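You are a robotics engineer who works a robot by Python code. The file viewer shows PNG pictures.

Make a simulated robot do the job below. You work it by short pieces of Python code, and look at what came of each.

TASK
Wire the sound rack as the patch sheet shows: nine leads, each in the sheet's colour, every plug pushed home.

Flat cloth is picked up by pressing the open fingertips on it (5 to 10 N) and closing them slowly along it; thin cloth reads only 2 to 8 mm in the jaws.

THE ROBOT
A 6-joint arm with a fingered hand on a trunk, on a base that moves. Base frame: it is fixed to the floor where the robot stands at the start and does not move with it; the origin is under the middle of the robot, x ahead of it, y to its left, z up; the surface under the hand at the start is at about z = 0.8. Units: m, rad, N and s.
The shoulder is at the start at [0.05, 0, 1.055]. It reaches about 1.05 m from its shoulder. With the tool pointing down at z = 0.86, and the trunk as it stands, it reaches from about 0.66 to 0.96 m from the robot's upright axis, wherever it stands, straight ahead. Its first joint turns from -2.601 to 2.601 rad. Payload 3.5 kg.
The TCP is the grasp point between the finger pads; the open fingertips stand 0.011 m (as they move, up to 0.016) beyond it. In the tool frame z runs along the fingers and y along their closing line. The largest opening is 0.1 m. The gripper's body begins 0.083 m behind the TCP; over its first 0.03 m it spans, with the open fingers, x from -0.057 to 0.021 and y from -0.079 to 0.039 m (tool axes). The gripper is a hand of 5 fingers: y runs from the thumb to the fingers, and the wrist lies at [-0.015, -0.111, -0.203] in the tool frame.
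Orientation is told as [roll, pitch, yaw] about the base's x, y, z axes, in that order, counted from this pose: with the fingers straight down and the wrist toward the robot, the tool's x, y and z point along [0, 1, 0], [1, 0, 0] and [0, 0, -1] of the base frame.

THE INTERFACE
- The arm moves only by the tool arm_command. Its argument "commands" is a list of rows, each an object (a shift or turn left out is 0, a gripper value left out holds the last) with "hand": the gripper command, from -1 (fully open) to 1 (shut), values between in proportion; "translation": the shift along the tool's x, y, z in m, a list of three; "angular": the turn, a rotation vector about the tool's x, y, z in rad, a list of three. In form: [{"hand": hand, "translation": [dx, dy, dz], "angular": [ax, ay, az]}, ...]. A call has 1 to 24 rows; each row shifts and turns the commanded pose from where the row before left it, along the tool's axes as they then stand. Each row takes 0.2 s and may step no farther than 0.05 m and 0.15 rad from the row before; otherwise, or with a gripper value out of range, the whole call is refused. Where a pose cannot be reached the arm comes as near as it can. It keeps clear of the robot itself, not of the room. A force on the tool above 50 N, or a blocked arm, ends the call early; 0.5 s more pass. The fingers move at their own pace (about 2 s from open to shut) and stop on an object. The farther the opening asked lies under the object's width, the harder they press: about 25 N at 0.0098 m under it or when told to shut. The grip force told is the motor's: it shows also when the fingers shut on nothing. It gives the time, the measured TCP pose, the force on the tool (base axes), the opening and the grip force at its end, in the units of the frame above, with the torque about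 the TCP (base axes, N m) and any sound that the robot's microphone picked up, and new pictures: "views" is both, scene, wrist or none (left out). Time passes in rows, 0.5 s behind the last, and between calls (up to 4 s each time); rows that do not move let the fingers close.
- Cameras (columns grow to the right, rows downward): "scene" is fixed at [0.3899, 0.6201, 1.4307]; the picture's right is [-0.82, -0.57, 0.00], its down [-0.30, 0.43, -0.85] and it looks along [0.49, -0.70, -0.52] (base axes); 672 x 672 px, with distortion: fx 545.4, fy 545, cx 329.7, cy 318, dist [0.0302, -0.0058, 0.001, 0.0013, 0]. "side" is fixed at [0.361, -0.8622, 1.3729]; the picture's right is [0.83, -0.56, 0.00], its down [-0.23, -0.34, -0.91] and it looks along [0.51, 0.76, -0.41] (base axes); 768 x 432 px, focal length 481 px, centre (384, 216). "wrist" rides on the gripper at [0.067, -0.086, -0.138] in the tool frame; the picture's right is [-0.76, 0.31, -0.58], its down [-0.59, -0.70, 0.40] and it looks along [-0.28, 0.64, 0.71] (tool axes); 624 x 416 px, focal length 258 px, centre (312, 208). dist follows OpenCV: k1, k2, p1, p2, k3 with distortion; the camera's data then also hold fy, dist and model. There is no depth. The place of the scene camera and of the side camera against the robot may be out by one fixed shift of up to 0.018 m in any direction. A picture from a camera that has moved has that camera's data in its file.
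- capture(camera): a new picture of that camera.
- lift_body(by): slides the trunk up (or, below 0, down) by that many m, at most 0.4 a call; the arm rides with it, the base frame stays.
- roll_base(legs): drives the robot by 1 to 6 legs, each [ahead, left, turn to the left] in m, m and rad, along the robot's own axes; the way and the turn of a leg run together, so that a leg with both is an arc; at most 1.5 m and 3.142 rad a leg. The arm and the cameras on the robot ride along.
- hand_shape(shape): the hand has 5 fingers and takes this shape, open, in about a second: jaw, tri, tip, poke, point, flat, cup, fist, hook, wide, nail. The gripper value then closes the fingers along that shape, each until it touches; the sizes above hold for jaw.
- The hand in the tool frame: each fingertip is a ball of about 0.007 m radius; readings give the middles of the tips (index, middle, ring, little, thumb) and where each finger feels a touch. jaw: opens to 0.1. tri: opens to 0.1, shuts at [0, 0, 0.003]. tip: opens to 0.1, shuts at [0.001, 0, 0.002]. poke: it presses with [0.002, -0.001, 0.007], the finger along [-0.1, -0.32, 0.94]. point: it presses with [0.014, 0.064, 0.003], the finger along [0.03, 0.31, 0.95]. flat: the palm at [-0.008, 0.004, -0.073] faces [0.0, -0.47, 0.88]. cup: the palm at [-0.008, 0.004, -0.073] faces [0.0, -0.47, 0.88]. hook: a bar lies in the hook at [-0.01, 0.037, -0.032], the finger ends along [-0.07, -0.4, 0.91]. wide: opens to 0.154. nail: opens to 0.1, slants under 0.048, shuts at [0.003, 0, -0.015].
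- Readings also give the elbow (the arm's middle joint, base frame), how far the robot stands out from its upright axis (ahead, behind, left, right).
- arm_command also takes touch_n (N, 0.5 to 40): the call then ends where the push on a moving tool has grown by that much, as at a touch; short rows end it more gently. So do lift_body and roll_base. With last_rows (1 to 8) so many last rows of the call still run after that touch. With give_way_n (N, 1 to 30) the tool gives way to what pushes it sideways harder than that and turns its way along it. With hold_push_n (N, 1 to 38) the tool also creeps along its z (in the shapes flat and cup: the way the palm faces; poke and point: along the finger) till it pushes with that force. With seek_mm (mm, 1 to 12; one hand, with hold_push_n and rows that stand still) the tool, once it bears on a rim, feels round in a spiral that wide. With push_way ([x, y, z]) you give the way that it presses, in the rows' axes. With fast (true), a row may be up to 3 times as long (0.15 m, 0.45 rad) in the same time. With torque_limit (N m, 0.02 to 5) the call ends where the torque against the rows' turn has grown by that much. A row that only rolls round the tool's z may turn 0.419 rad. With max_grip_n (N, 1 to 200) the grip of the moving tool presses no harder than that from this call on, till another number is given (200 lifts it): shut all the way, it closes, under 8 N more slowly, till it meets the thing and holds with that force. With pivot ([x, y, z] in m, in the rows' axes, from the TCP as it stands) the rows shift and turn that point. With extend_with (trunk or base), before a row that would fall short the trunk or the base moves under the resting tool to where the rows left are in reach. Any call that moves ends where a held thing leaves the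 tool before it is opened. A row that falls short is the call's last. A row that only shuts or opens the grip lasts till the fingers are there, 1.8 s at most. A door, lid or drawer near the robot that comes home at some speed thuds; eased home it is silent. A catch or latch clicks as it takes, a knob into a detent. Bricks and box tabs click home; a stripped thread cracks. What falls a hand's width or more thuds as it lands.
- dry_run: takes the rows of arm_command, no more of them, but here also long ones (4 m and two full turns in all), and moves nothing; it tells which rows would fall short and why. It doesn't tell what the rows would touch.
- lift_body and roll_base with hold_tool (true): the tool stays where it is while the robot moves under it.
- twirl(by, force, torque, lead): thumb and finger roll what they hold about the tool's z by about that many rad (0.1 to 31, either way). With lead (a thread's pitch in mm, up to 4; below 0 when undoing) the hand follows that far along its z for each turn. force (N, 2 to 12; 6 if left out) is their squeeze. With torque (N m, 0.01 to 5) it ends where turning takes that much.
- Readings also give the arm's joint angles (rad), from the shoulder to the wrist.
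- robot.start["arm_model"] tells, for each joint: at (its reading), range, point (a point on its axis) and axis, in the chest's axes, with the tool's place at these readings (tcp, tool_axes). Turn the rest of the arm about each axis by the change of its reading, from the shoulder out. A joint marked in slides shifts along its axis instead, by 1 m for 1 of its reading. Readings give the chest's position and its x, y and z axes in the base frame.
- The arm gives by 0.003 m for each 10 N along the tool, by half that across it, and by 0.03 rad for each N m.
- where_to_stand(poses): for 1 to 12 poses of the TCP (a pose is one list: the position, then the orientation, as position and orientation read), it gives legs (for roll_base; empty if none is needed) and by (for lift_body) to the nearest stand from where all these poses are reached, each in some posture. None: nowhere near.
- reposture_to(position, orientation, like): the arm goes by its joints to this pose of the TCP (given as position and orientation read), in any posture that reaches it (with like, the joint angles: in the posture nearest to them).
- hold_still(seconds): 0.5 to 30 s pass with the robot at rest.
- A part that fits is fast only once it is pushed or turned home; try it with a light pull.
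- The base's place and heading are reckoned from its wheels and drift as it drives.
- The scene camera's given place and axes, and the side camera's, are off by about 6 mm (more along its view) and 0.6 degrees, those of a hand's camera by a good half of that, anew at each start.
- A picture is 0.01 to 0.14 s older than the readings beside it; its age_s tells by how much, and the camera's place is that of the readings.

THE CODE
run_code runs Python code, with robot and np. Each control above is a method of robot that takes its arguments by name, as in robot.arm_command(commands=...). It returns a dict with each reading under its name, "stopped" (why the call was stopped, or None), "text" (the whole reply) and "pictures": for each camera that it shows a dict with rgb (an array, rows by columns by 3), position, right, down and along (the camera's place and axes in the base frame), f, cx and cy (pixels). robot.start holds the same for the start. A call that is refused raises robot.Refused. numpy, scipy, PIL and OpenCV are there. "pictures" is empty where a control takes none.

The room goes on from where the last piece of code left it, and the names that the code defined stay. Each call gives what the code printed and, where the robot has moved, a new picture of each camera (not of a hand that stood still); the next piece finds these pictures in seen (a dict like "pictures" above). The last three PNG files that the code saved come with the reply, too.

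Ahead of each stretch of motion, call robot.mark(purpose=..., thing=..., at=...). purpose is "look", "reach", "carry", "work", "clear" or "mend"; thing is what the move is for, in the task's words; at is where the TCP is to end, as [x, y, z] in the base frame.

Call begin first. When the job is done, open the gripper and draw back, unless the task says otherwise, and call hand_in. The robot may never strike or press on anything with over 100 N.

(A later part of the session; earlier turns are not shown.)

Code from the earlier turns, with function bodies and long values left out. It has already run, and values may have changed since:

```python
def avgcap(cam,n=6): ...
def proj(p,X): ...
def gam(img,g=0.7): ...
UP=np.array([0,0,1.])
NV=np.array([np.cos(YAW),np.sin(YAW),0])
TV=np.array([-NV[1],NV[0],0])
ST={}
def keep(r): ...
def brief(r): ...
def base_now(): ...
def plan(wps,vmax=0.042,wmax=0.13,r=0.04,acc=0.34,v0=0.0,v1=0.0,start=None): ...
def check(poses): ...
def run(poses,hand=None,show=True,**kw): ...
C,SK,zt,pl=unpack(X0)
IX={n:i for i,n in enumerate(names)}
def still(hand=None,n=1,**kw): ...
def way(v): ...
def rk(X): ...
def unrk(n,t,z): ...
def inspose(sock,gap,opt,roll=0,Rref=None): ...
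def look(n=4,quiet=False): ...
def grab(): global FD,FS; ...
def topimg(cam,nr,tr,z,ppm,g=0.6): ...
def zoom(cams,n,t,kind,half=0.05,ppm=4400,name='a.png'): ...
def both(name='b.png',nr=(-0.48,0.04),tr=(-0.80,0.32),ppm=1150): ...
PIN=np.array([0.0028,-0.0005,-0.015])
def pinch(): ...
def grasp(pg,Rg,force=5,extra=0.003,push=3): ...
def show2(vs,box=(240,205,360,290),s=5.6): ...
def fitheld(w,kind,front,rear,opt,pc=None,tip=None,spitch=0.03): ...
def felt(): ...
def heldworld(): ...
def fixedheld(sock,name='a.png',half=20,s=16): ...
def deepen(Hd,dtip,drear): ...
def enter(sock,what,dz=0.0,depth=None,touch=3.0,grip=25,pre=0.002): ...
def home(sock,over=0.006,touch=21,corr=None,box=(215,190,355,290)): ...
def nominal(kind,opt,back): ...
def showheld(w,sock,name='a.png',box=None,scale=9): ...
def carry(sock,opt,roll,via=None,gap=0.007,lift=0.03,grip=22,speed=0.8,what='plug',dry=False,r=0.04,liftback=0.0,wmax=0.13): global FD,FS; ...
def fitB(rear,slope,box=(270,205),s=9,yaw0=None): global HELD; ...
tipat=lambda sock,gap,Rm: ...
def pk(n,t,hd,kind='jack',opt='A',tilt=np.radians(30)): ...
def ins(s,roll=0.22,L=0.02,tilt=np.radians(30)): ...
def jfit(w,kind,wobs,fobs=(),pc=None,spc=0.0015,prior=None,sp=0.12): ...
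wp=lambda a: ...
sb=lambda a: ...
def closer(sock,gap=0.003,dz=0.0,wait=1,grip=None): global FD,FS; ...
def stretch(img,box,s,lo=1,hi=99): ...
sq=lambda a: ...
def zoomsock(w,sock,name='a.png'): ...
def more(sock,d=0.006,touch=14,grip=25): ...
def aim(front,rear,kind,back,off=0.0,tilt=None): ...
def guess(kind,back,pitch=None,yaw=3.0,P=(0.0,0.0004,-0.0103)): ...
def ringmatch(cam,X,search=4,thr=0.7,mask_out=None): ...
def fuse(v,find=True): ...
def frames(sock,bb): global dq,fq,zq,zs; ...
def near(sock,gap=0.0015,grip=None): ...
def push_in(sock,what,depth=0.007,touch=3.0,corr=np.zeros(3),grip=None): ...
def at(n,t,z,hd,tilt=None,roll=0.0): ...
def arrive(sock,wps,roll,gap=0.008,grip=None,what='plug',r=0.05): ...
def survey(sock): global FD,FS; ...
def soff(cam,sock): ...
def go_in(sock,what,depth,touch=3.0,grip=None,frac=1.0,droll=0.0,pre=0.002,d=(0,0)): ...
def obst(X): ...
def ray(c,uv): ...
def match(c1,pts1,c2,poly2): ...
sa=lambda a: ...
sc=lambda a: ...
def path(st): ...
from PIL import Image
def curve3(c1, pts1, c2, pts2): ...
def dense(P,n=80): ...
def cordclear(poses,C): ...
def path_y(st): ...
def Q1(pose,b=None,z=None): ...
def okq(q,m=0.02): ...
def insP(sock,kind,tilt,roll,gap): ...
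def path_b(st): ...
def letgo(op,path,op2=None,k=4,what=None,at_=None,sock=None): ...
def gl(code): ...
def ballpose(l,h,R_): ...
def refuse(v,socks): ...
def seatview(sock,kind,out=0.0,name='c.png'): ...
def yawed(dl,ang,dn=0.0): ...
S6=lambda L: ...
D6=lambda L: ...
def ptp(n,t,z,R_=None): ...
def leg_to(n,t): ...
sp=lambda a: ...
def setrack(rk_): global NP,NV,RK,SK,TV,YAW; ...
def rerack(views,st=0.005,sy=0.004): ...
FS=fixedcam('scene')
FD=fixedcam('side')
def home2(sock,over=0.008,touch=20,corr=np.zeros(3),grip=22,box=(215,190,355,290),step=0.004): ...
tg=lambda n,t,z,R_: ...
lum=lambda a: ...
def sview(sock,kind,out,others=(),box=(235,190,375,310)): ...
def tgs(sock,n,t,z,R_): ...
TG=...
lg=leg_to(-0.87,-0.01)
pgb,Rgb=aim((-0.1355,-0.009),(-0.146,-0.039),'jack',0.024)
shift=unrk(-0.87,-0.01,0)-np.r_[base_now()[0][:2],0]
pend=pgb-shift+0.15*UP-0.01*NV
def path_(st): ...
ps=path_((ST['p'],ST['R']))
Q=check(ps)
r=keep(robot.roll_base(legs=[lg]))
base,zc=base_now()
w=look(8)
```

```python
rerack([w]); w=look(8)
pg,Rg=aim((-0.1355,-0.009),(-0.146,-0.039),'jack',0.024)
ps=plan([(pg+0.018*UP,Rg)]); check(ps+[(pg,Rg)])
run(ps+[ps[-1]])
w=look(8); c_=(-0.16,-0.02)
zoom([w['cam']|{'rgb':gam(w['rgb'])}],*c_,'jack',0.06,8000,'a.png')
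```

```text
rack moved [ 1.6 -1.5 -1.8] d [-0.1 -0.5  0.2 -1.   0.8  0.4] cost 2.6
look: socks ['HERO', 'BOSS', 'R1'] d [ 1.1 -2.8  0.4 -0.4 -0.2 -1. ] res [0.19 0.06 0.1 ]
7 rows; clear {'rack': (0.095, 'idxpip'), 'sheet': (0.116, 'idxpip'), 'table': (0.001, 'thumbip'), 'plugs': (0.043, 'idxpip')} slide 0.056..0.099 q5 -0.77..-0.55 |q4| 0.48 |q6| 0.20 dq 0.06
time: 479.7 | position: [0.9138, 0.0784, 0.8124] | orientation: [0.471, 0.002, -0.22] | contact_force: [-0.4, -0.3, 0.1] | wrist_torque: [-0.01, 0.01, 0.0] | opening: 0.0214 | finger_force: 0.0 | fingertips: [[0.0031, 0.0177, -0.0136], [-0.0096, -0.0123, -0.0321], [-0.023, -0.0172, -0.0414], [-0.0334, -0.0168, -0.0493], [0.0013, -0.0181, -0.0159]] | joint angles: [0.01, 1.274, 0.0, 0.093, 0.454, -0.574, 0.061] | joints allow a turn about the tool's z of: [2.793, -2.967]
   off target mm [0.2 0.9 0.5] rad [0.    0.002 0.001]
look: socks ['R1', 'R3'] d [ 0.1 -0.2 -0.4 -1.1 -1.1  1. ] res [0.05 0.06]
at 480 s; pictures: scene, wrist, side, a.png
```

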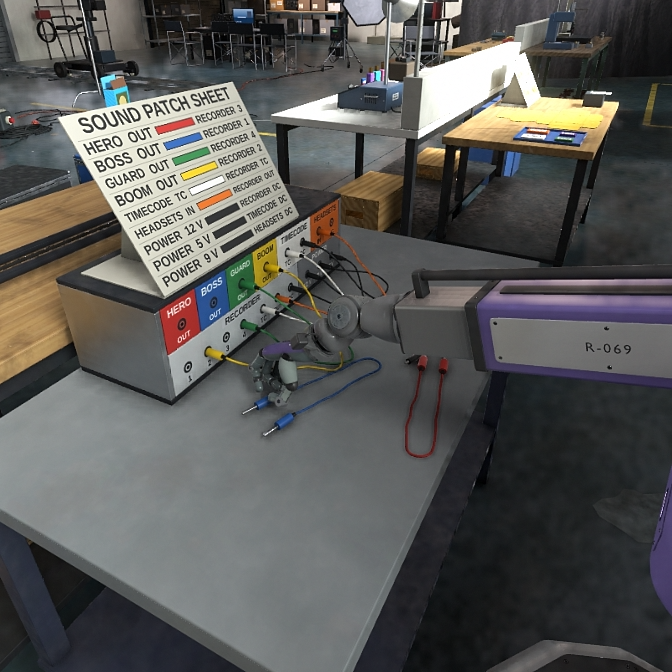

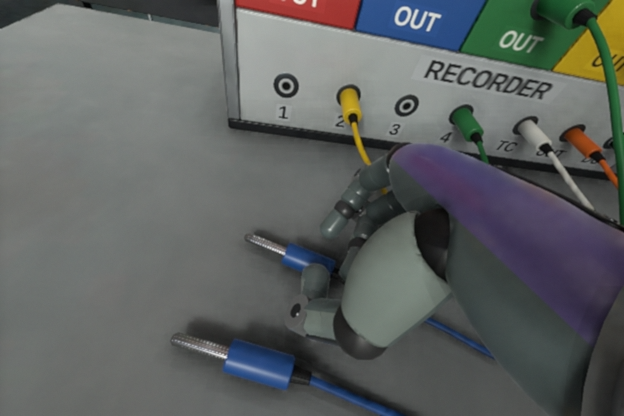

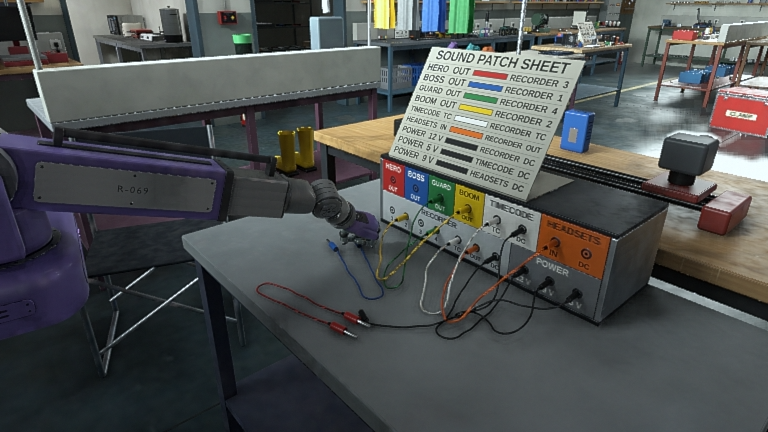

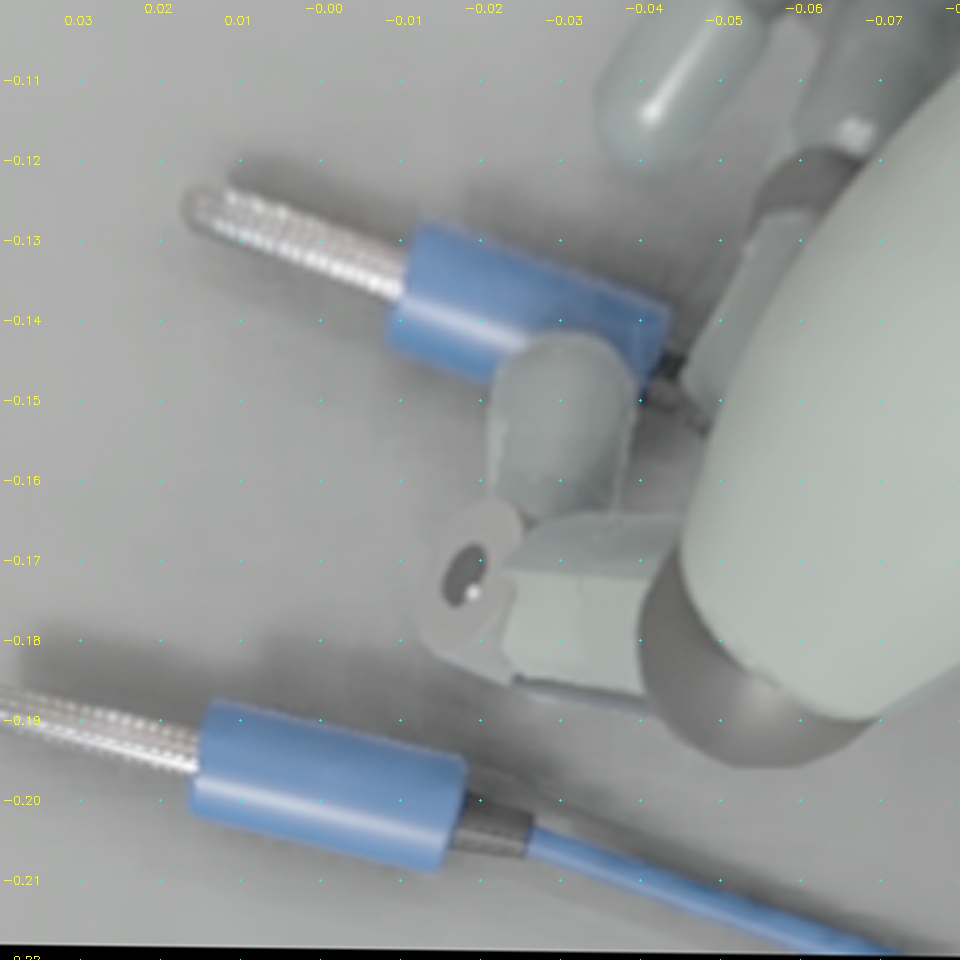

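```python
pg,Rg=aim((-0.1355,-0.0105),(-0.1462,-0.041),'jack',0.0225)
w0,w1=grasp(pg,Rg); w2=w1
if w1 is not w0:
    r=still(1.0,2,max_grip_n=16,hold_push_n=3.5,push_way=way(-UP)); w2=look(3,True)
HELD=guess('jack',0.0225,pitch=27,yaw=1.5,P=(0.0028,-0.0005,-0.0148)); show2((w0,w2),(225,195,360,290),5); print(felt(),rk(pinch()))
```

```text
down: [0.9138, 0.0783, 0.7951] [-0.3, 0.4, 1.9] [[-0.0018, 0.0155, -0.0071], None, None, None, None] stopped in row 5: the force on
pinch [-0.1429 -0.0319  0.8095]
time: 483.5 | position: [0.9134, 0.0778, 0.7941] | orientation: [0.471, 0.001, -0.22] | contact_force: [-0.5, -0.2, 3.8] | mean force: [-0.36, -0.45, 3.75] | wrist_torque: [0.0, -0.02, -0.02] | opening: 0.0098 | finger_force: 4.8 | fingertips: [[0.0038, 0.0118, -0.0149], [-0.0081, -0.0143, -0.0445], [-0.0228, -0.0183, -0.0518], [-0.0323, -0.0175, -0.0589], [0.0023, -0.013, -0.0161]] | touch: [[0.0026, 0.0082, -0.0131], -, -, -, [0.0027, -0.0065, -0.0148]] | joint angles: [0.012, 1.244, 0.0, 0.098, 0.478, -0.548, 0.033] | joints allow a turn about the tool's z of: [2.793, -2.967]
pinch [-0.1434 -0.0323  0.8085]
time: 484.4 | position: [0.9132, 0.0778, 0.7943] | orientation: [0.471, 0.002, -0.22] | contact_force: [-0.3, -0.6, 4.7] | mean force: [-0.22, -0.74, 3.04] | wrist_torque: [0.01, 0.05, 0.03] | opening: 0.008 | finger_force: 16.2 | fingertips: [[0.0063, 0.011, -0.0143], [-0.0075, -0.0149, -0.049], [-0.0237, -0.0185, -0.0542], [-0.0321, -0.0174, -0.0619], [0.0031, -0.0134, -0.0149]] | touch: [[0.0046, 0.0063, -0.0153], -, -, -, [0.0037, -0.0079, -0.0117]] | joint angles: [0.012, 1.244, 0.0, 0.098, 0.476, -0.548, 0.033] | joints allow a turn about the tool's z of: [2.793, -2.967]
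[ 0.0042 -0.0008 -0.0135] [-0.1436 -0.0322  0.8087]
at 484 s; pictures: scene, wrist, side, a.png
```

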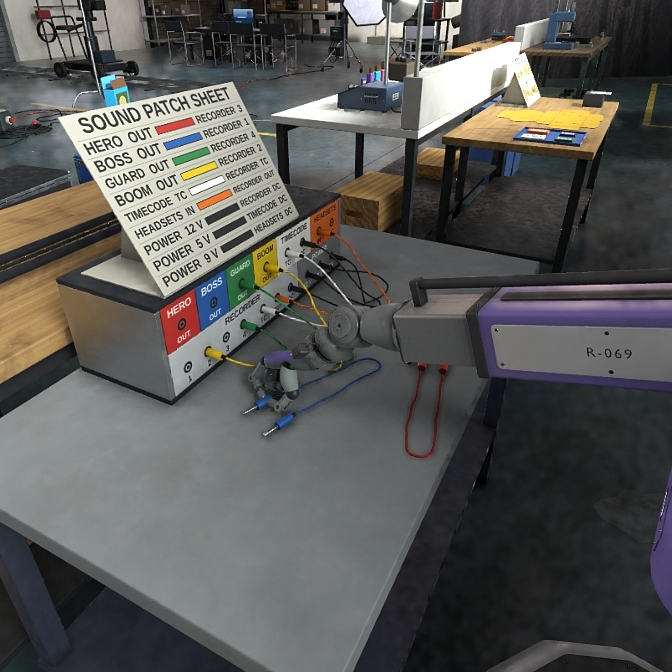

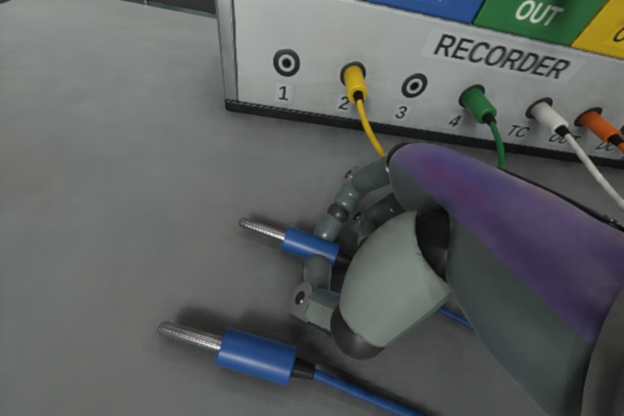

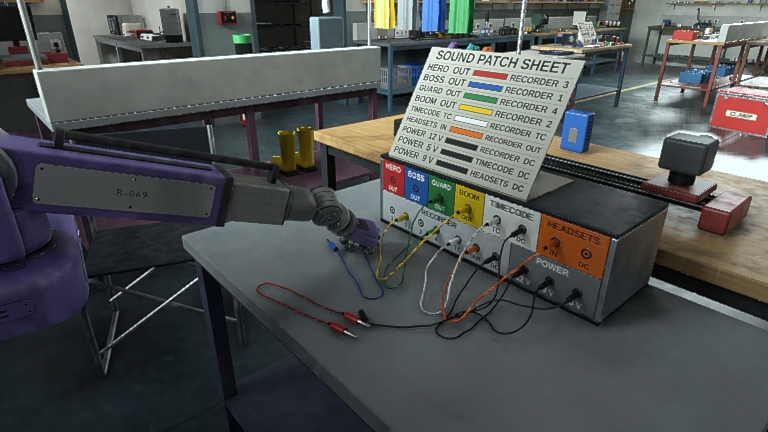

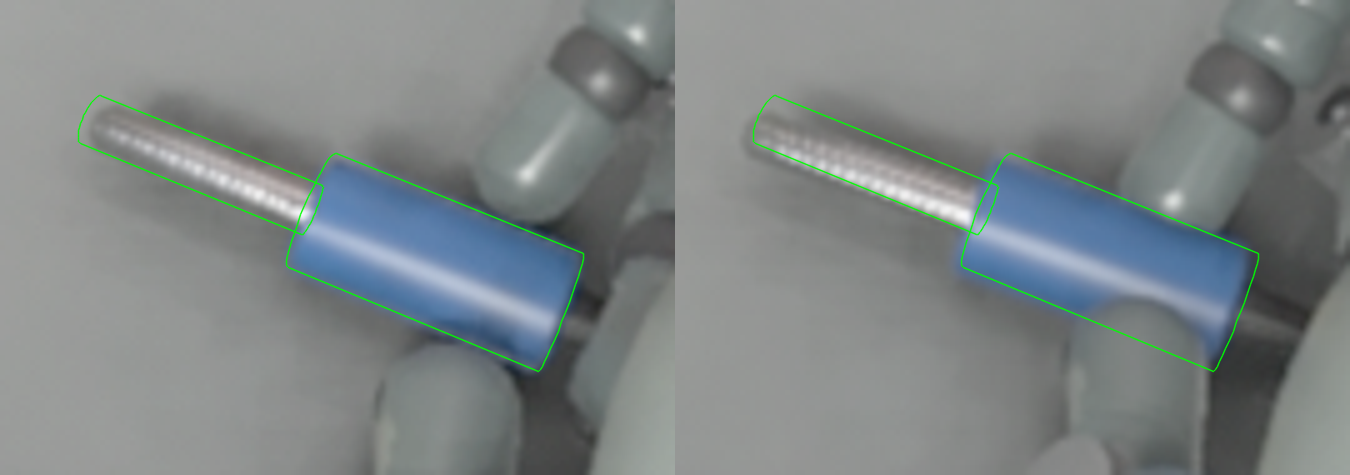

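```python
HELD=guess('jack',0.0238,pitch=27,yaw=0.5,P=(0.0028,-0.0005,-0.0148))
for rl in (0.0,0.08,0.16): check([inspose('R1',g,'A',rl) for g in (0.008,-0.034)])
p0=ST['p'].copy(); R_=ST['R'].copy()
w=arrive('R1',[(p0+0.018*UP+0.004*TV,R_,0.4),at(-0.13,0.012,0.848,35,27,0.04)],0.08,what="blue lead's first plug",r=0.03)
```

```text
2 rows; clear {'rack': (0.015, 'thumbip'), 'sheet': (0.056, 'cam'), 'table': (0.044, 'thumbip'), 'plugs': (0.009, 'midp')} slide 0.207..0.247 q5 -1.17..-1.16 |q4| 0.79 |q6| 2.16 dq 0.04
2 rows; clear {'rack': (0.015, 'thumbip'), 'sheet': (0.044, 'cam'), 'table': (0.045, 'ringp'), 'plugs': (0.007, 'idxpip')} slide 0.203..0.243 q5 -1.14..-1.14 |q4| 0.71 |q6| 2.14 dq 0.04
2 rows; clear {'rack': (0.011, 'cam'), 'sheet': (0.033, 'cam'), 'table': (0.043, 'ringp'), 'plugs': (0.003, 'idxpip')} slide 0.199..0.240 q5 -1.12..-1.12 |q4| 0.62 |q6| 2.11 dq 0.04
18 rows; clear {'rack': (0.015, 'thumbip'), 'sheet': (0.044, 'cam'), 'table': (0.011, 'thumbip'), 'plugs': (0.007, 'idxpip')} slide 0.082..0.243 q5 -1.14..-0.52 |q4| 0.71 |q6| 2.15 dq 0.32
time: 488.1 | position: [0.9959, 0.1167, 0.8337] | orientation: [0.476, 0.076, -1.45] | contact_force: [0.8, 0.5, 0.6] | wrist_torque: [-0.02, 0.0, 0.0] | opening: 0.0079 | finger_force: 7.5 | fingertips: [[0.0044, 0.0118, -0.0147], [-0.0075, -0.0149, -0.049], [-0.0237, -0.0185, -0.0542], [-0.0321, -0.0174, -0.0619], [0.0031, -0.0134, -0.0149]] | touch: [[0.004, 0.0065, -0.0147], -, -, -, [0.0027, -0.0067, -0.0138]] | joint angles: [-0.298, 1.368, 0.0, 0.204, -0.719, -1.136, 2.149] | joints allow a turn about the tool's z of: [1.396, -1.222]
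   off target mm [ 1.7  1.2 -3.4] rad [-0.003 -0.005 -0.004]
look: socks ['HERO', 'R1', 'R3'] d [ 0.2  0.2  0.6  1.6 -0.7  0.1] res [0.06 0.17 0.05]
tip-socket (n,t,z) mm [-6.   1.1 -2.5] axis t,z deg [-0.2  0.3]
at 488 s; pictures: scene, wrist, side, a.png, b.png, c.png
```

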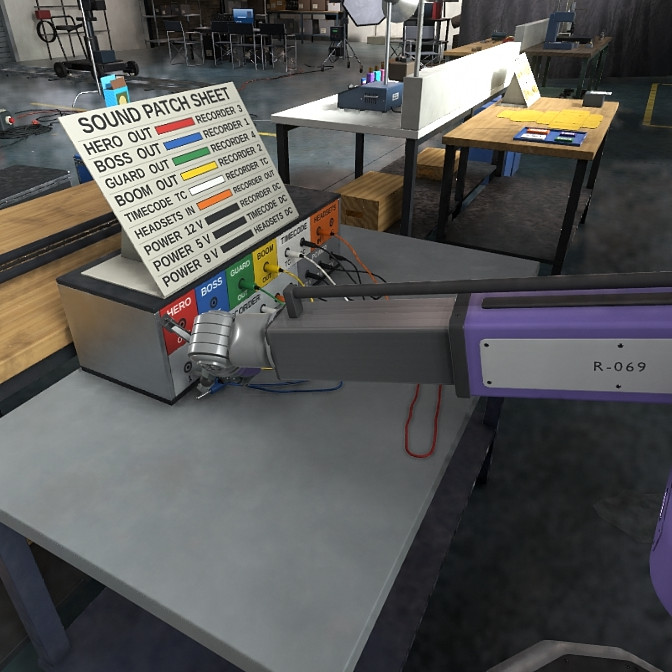

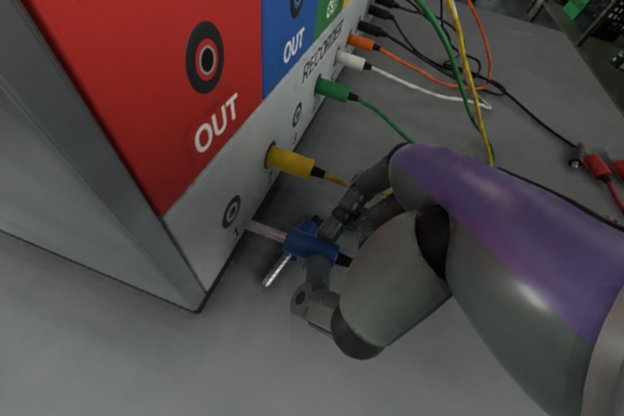

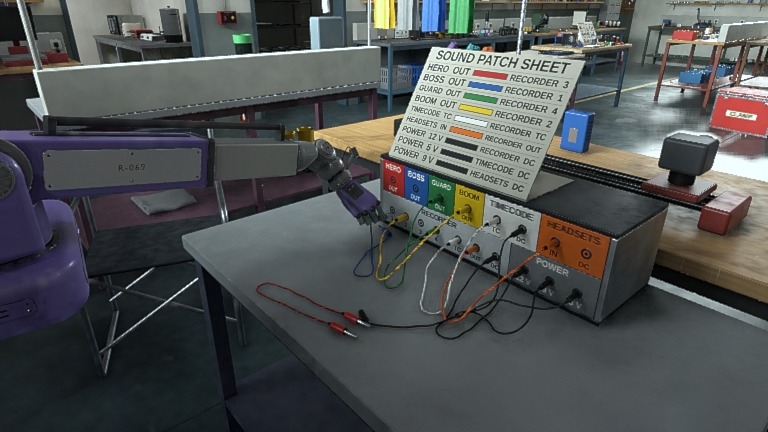

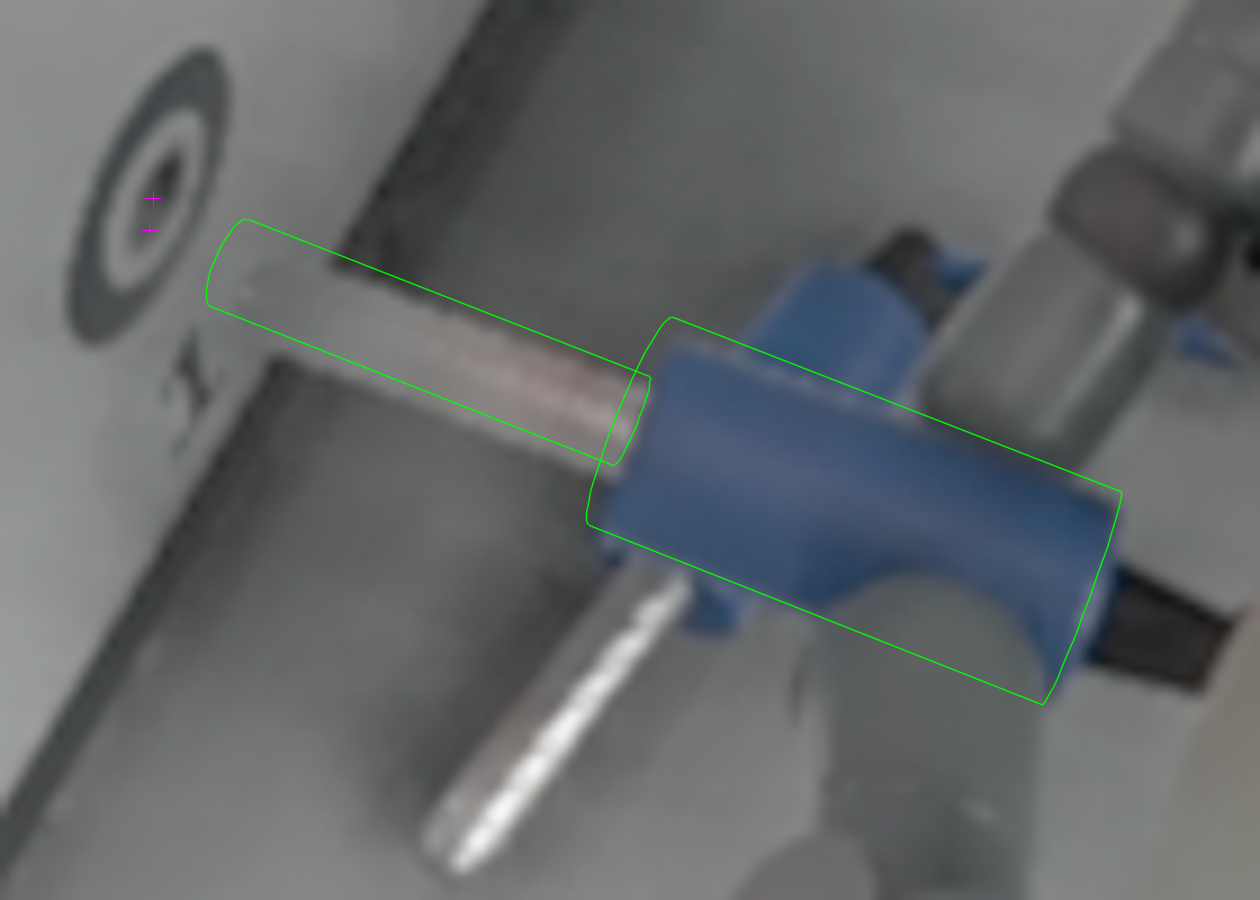

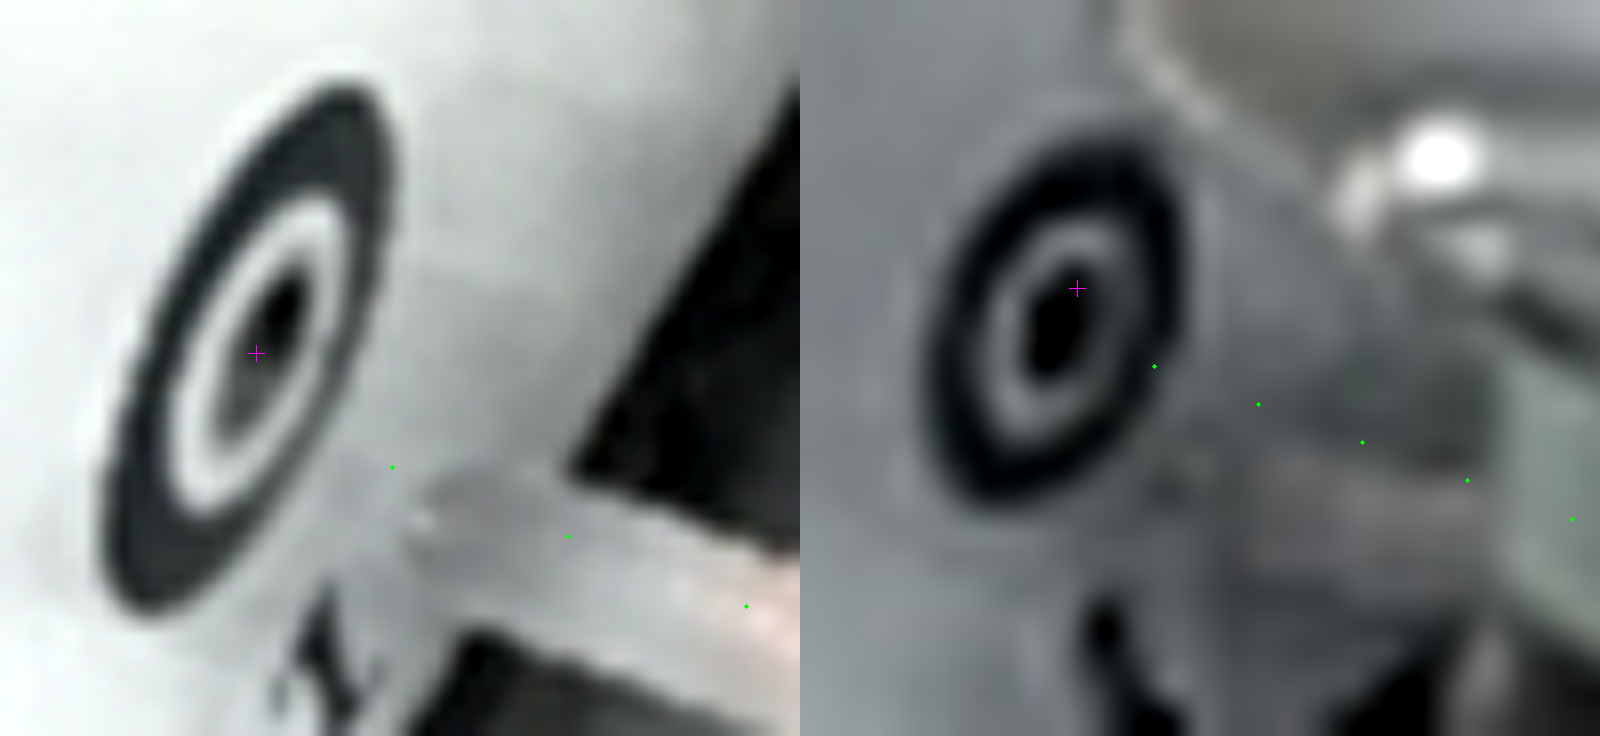

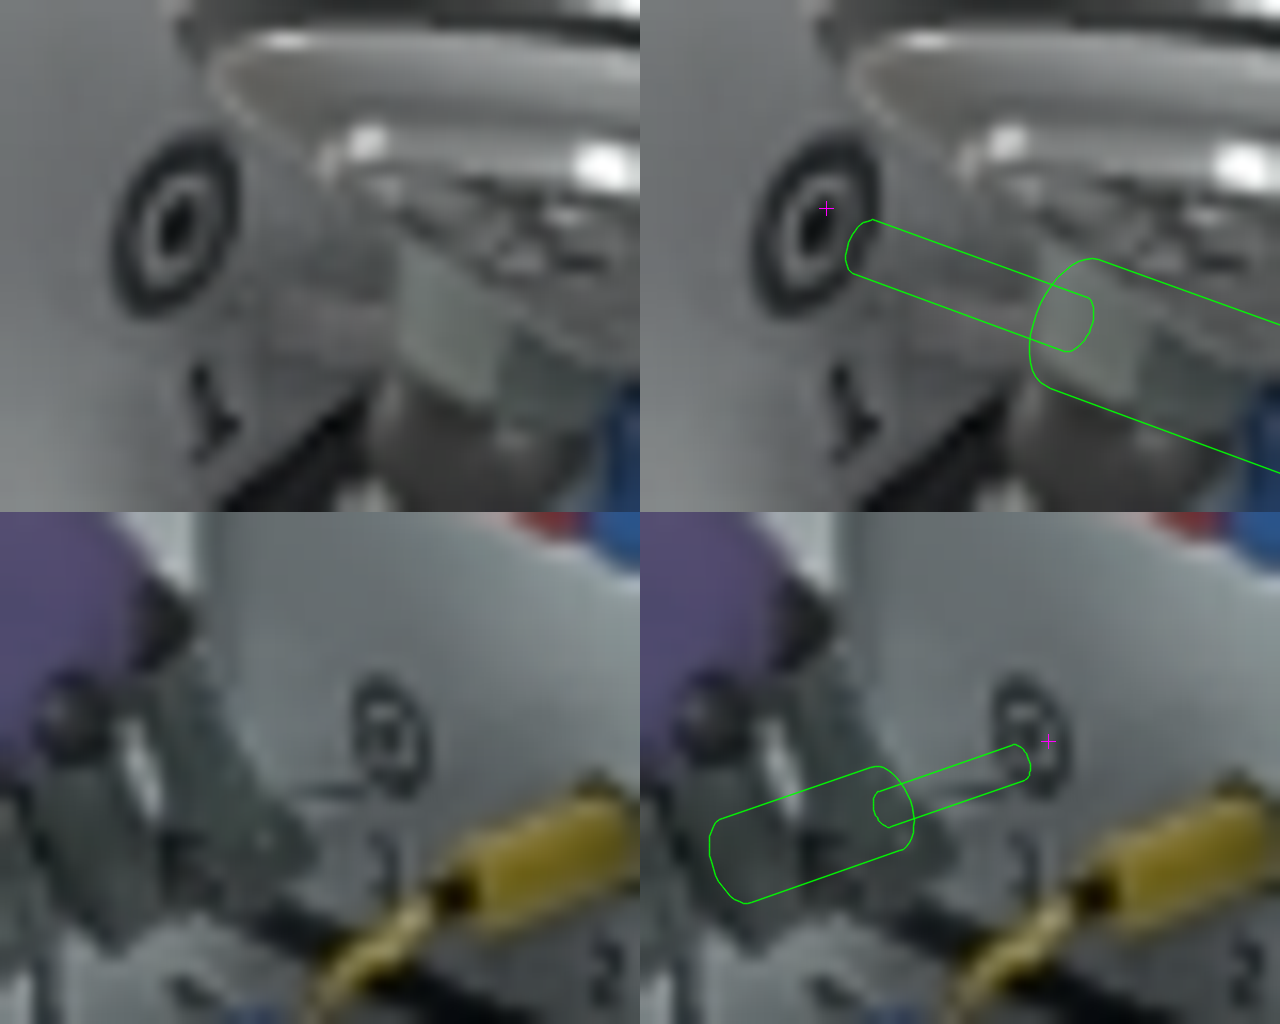

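```python
of=soff(FS,'R1'); ofd=soff(FD,'R1'); print(of,ofd)
of=proj(FS,SK[IX['R1']])[0]-zs((1058,322)); ofd=proj(FD,SK[IX['R1']])[0]-dq((390,737)); print(of,ofd)
HELD=jfit(w,'jack',[('tip',zq((408,520)),0.5),('front',wp((632,440)),0.3),('rear',wp((1085,603)),0.4)],[(FS,'axis',zs((1300,512))+of,0.4),(FS,'axis',zs((1440,552))+of,0.4),(FD,'axis',dq((320,795))+ofd,0.8)],pc=felt(),spc=0.002)
showheld(w,'R1'); fixedheld('R1','c.png')
ims=[topimg(c,(-0.30,0.03),(-0.25,0.12),0.808,1400,0.75) for c in (FS,FD,w['cam']|{'rgb':w['rgb']})]
Image.fromarray(np.hstack(ims)).save('b.png')
```

```text
[ 0.5969 -1.1968] [1.0223 0.1684]
[ 0.5959 -1.0593] [1.1521 0.2736]
res [-0.5  0.1  0.1  0.3 -0.2 -0.   0.6  0.4 -0.3 -0.5  0.1 -0.5 -0.2  0.4] 
 axis at pinch [  2.4  -0.7 -14.2] behind front 23.6 pitch 30.4 yaw 0.9
tip-socket (n,t,z) mm [-6.4  1.2 -6.4] axis t,z deg [-0.4 -3.1]
at 488 s; pictures: a.png, c.png, b.png
```

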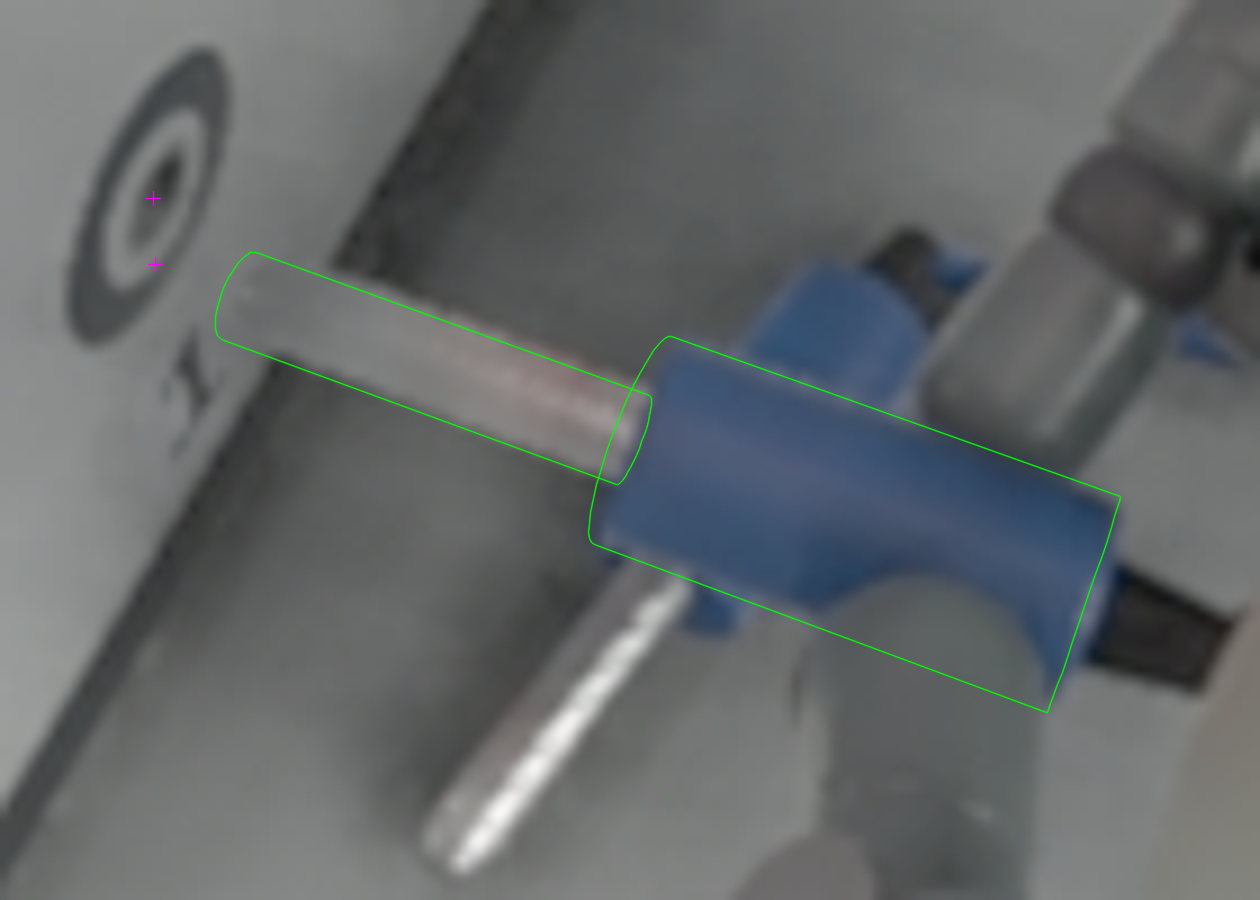

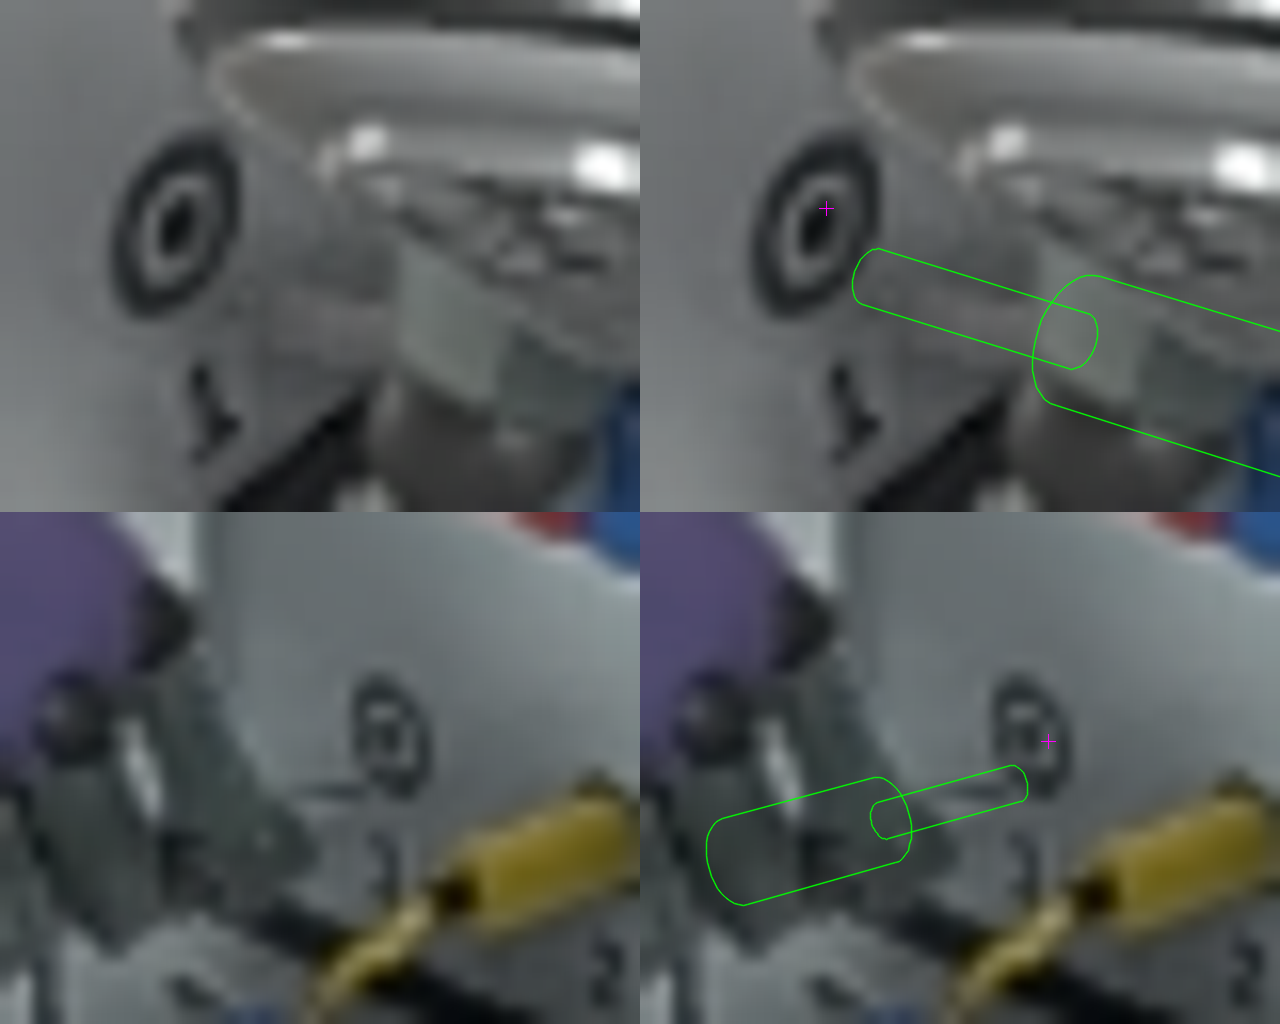

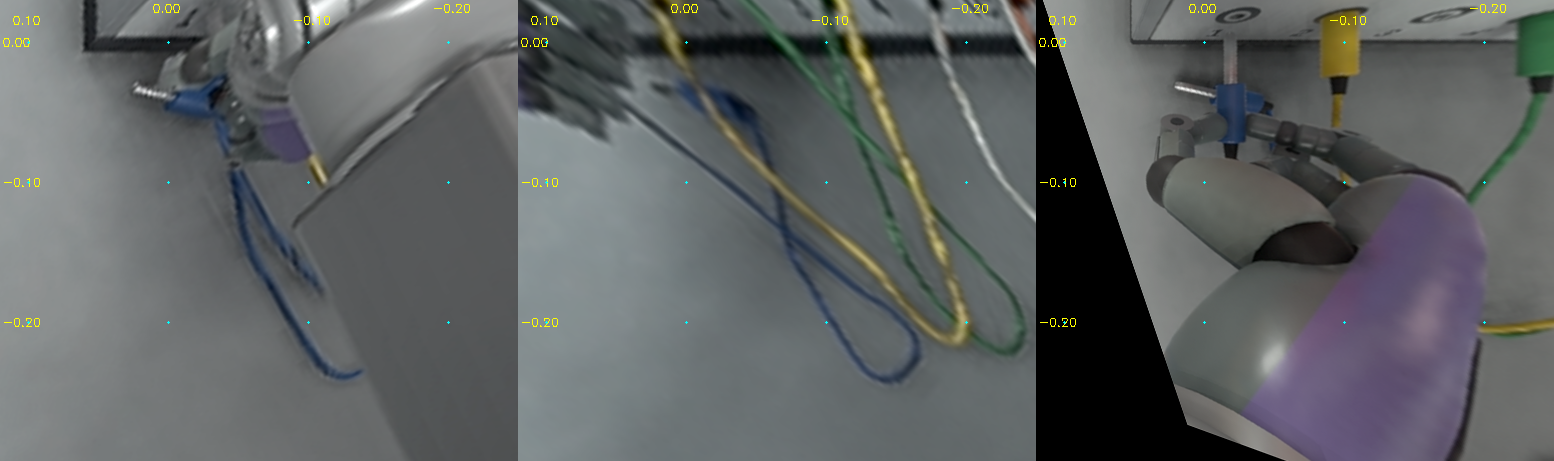

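```python
p0=ST['p'].copy(); R_=ST['R'].copy()
ps=plan([(p0-0.035*NV+0.015*TV,R_,0.7),at(-0.17,0.09,0.845,8,27,0.02),at(-0.25,0.165,0.836,15,27)],r=0.04)
Q=check(ps); assert Q[:,3].min()>0.005
robot.mark(purpose="mend",thing="blue lead",at=[float(x) for x in at(-0.2,0.18,0.809,78,27)[0]])
run(ps)
grab(); w=look(4,True)
ims=[topimg(c,(-0.47,0.03),(-0.3,0.3),0.808,1000,0.75) for c in (FS,FD)]
Image.fromarray(np.hstack(ims)).save('b.png')
```

```text
9 rows; clear {'rack': (0.06, 'cam'), 'sheet': (0.079, 'cam'), 'table': (0.028, 'thumbip'), 'plugs': (0.025, 'idxpip')} slide 0.060..0.197 q5 -1.17..-1.14 |q4| 0.83 |q6| 2.29 dq 0.06
time: 491.0 | position: [0.7873, 0.2583, 0.8231] | orientation: [0.472, 0.002, -1.194] | contact_force: [0.1, 0.2, 0.7] | wrist_torque: [0.02, -0.03, 0.02] | opening: 0.0077 | finger_force: 7.1 | fingertips: [[0.0034, 0.0119, -0.0135], [-0.0075, -0.0149, -0.049], [-0.0237, -0.0185, -0.0542], [-0.0321, -0.0174, -0.0619], [0.0027, -0.0126, -0.0148]] | touch: [[0.0031, 0.0067, -0.0143], -, -, -, [0.0034, -0.0065, -0.013]] | joint angles: [-0.654, 1.276, 0.0, 0.059, -0.822, -1.168, 2.293] | joints allow a turn about the tool's z of: [1.222, -0.698]
   off target mm [-0.4  0.9  1.7] rad [ 0.002  0.    -0.001]
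at 491 s; pictures: scene, wrist, side, b.png
```

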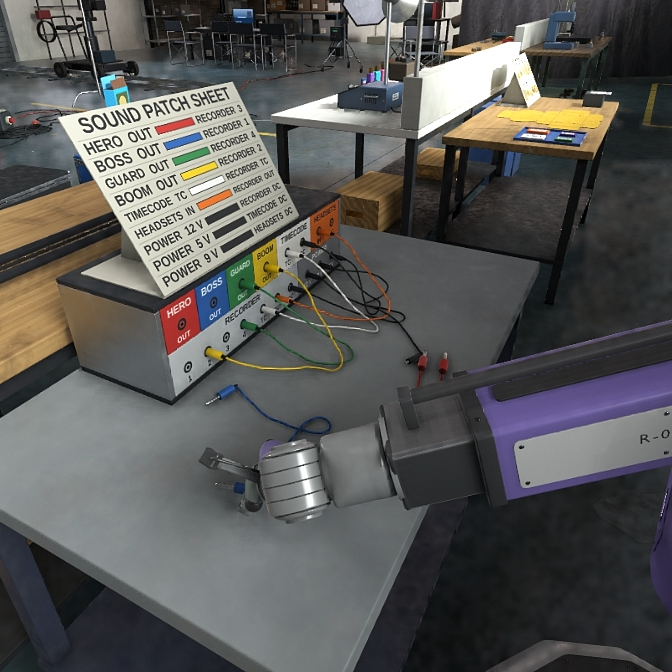

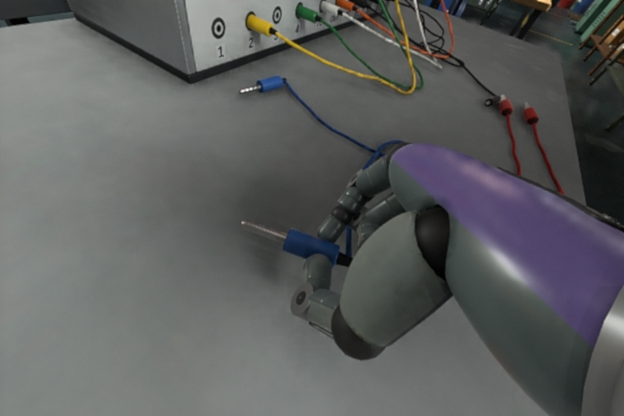

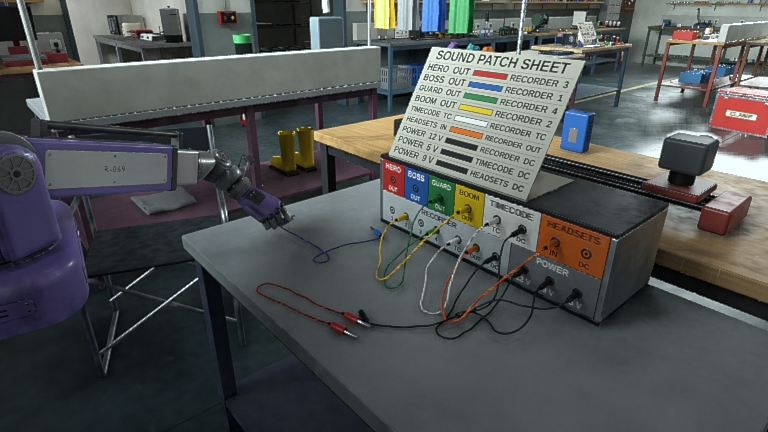

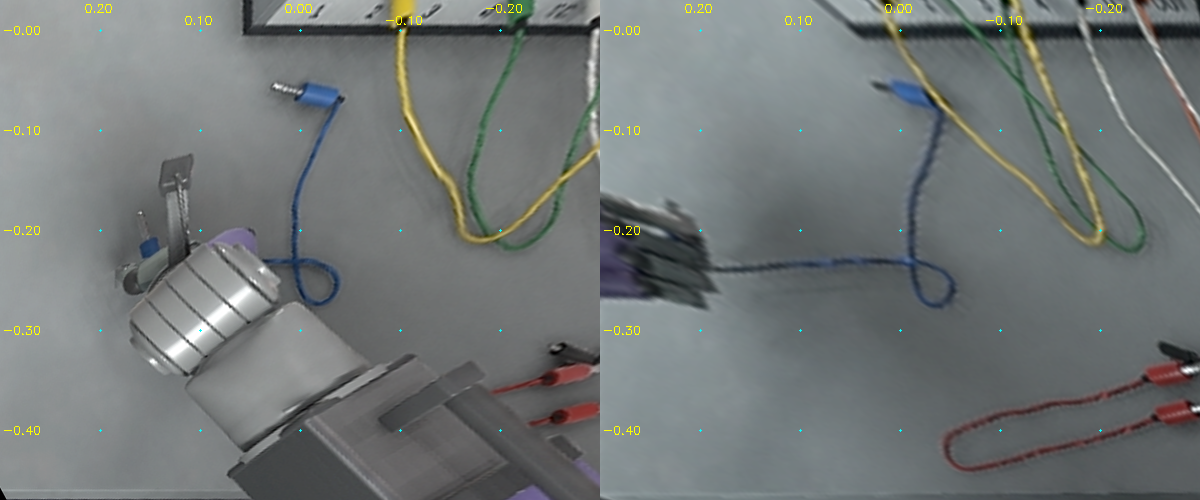

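```python
ps=plan([at(-0.35,0.18,0.832,-5,27),at(-0.425,0.205,0.83,-20,27)],r=0.04,vmax=0.036)
Q=check(ps); assert Q[:,3].min()>0.004 and abs(Q[:,6]).max()<2.99 and abs(Q[:,5]).max()<2
run(ps)
grab(); w=look(4,True)
ims=[topimg(c,(-0.47,0.03),(-0.3,0.33),0.808,1000,0.75) for c in (FS,FD)]
Image.fromarray(np.hstack(ims)).save('b.png')
```

```text
8 rows; clear {'rack': (0.259, 'idxpip'), 'sheet': (0.304, 'idxk'), 'table': (0.022, 'thumbip'), 'plugs': (0.26, 'idxpip')} slide 0.039..0.057 q5 -1.73..-1.20 |q4| 0.82 |q6| 2.94 dq 0.12
time: 493.1 | position: [0.6085, 0.2735, 0.8163] | orientation: [0.47, 0.0, -1.798] | contact_force: [-0.1, 0.2, -0.7] | wrist_torque: [-0.02, -0.01, -0.01] | opening: 0.0069 | finger_force: 15.9 | fingertips: [[0.0033, 0.0092, -0.0165], [-0.0075, -0.0149, -0.049], [-0.0237, -0.0185, -0.0542], [-0.0321, -0.0174, -0.0619], [0.0016, -0.0122, -0.0149]] | touch: [[0.0036, 0.0071, -0.0149], -, -, -, [0.0027, -0.0073, -0.0129]] | joint angles: [-0.935, 1.25, 0.0, 0.038, -0.621, -1.726, 2.936] | joints allow a turn about the tool's z of: [0.0, -0.524]
   off target mm [-0.6 -0.8  0.9] rad [0.    0.001 0.006]
at 493 s; pictures: scene, wrist, side, b.png
```

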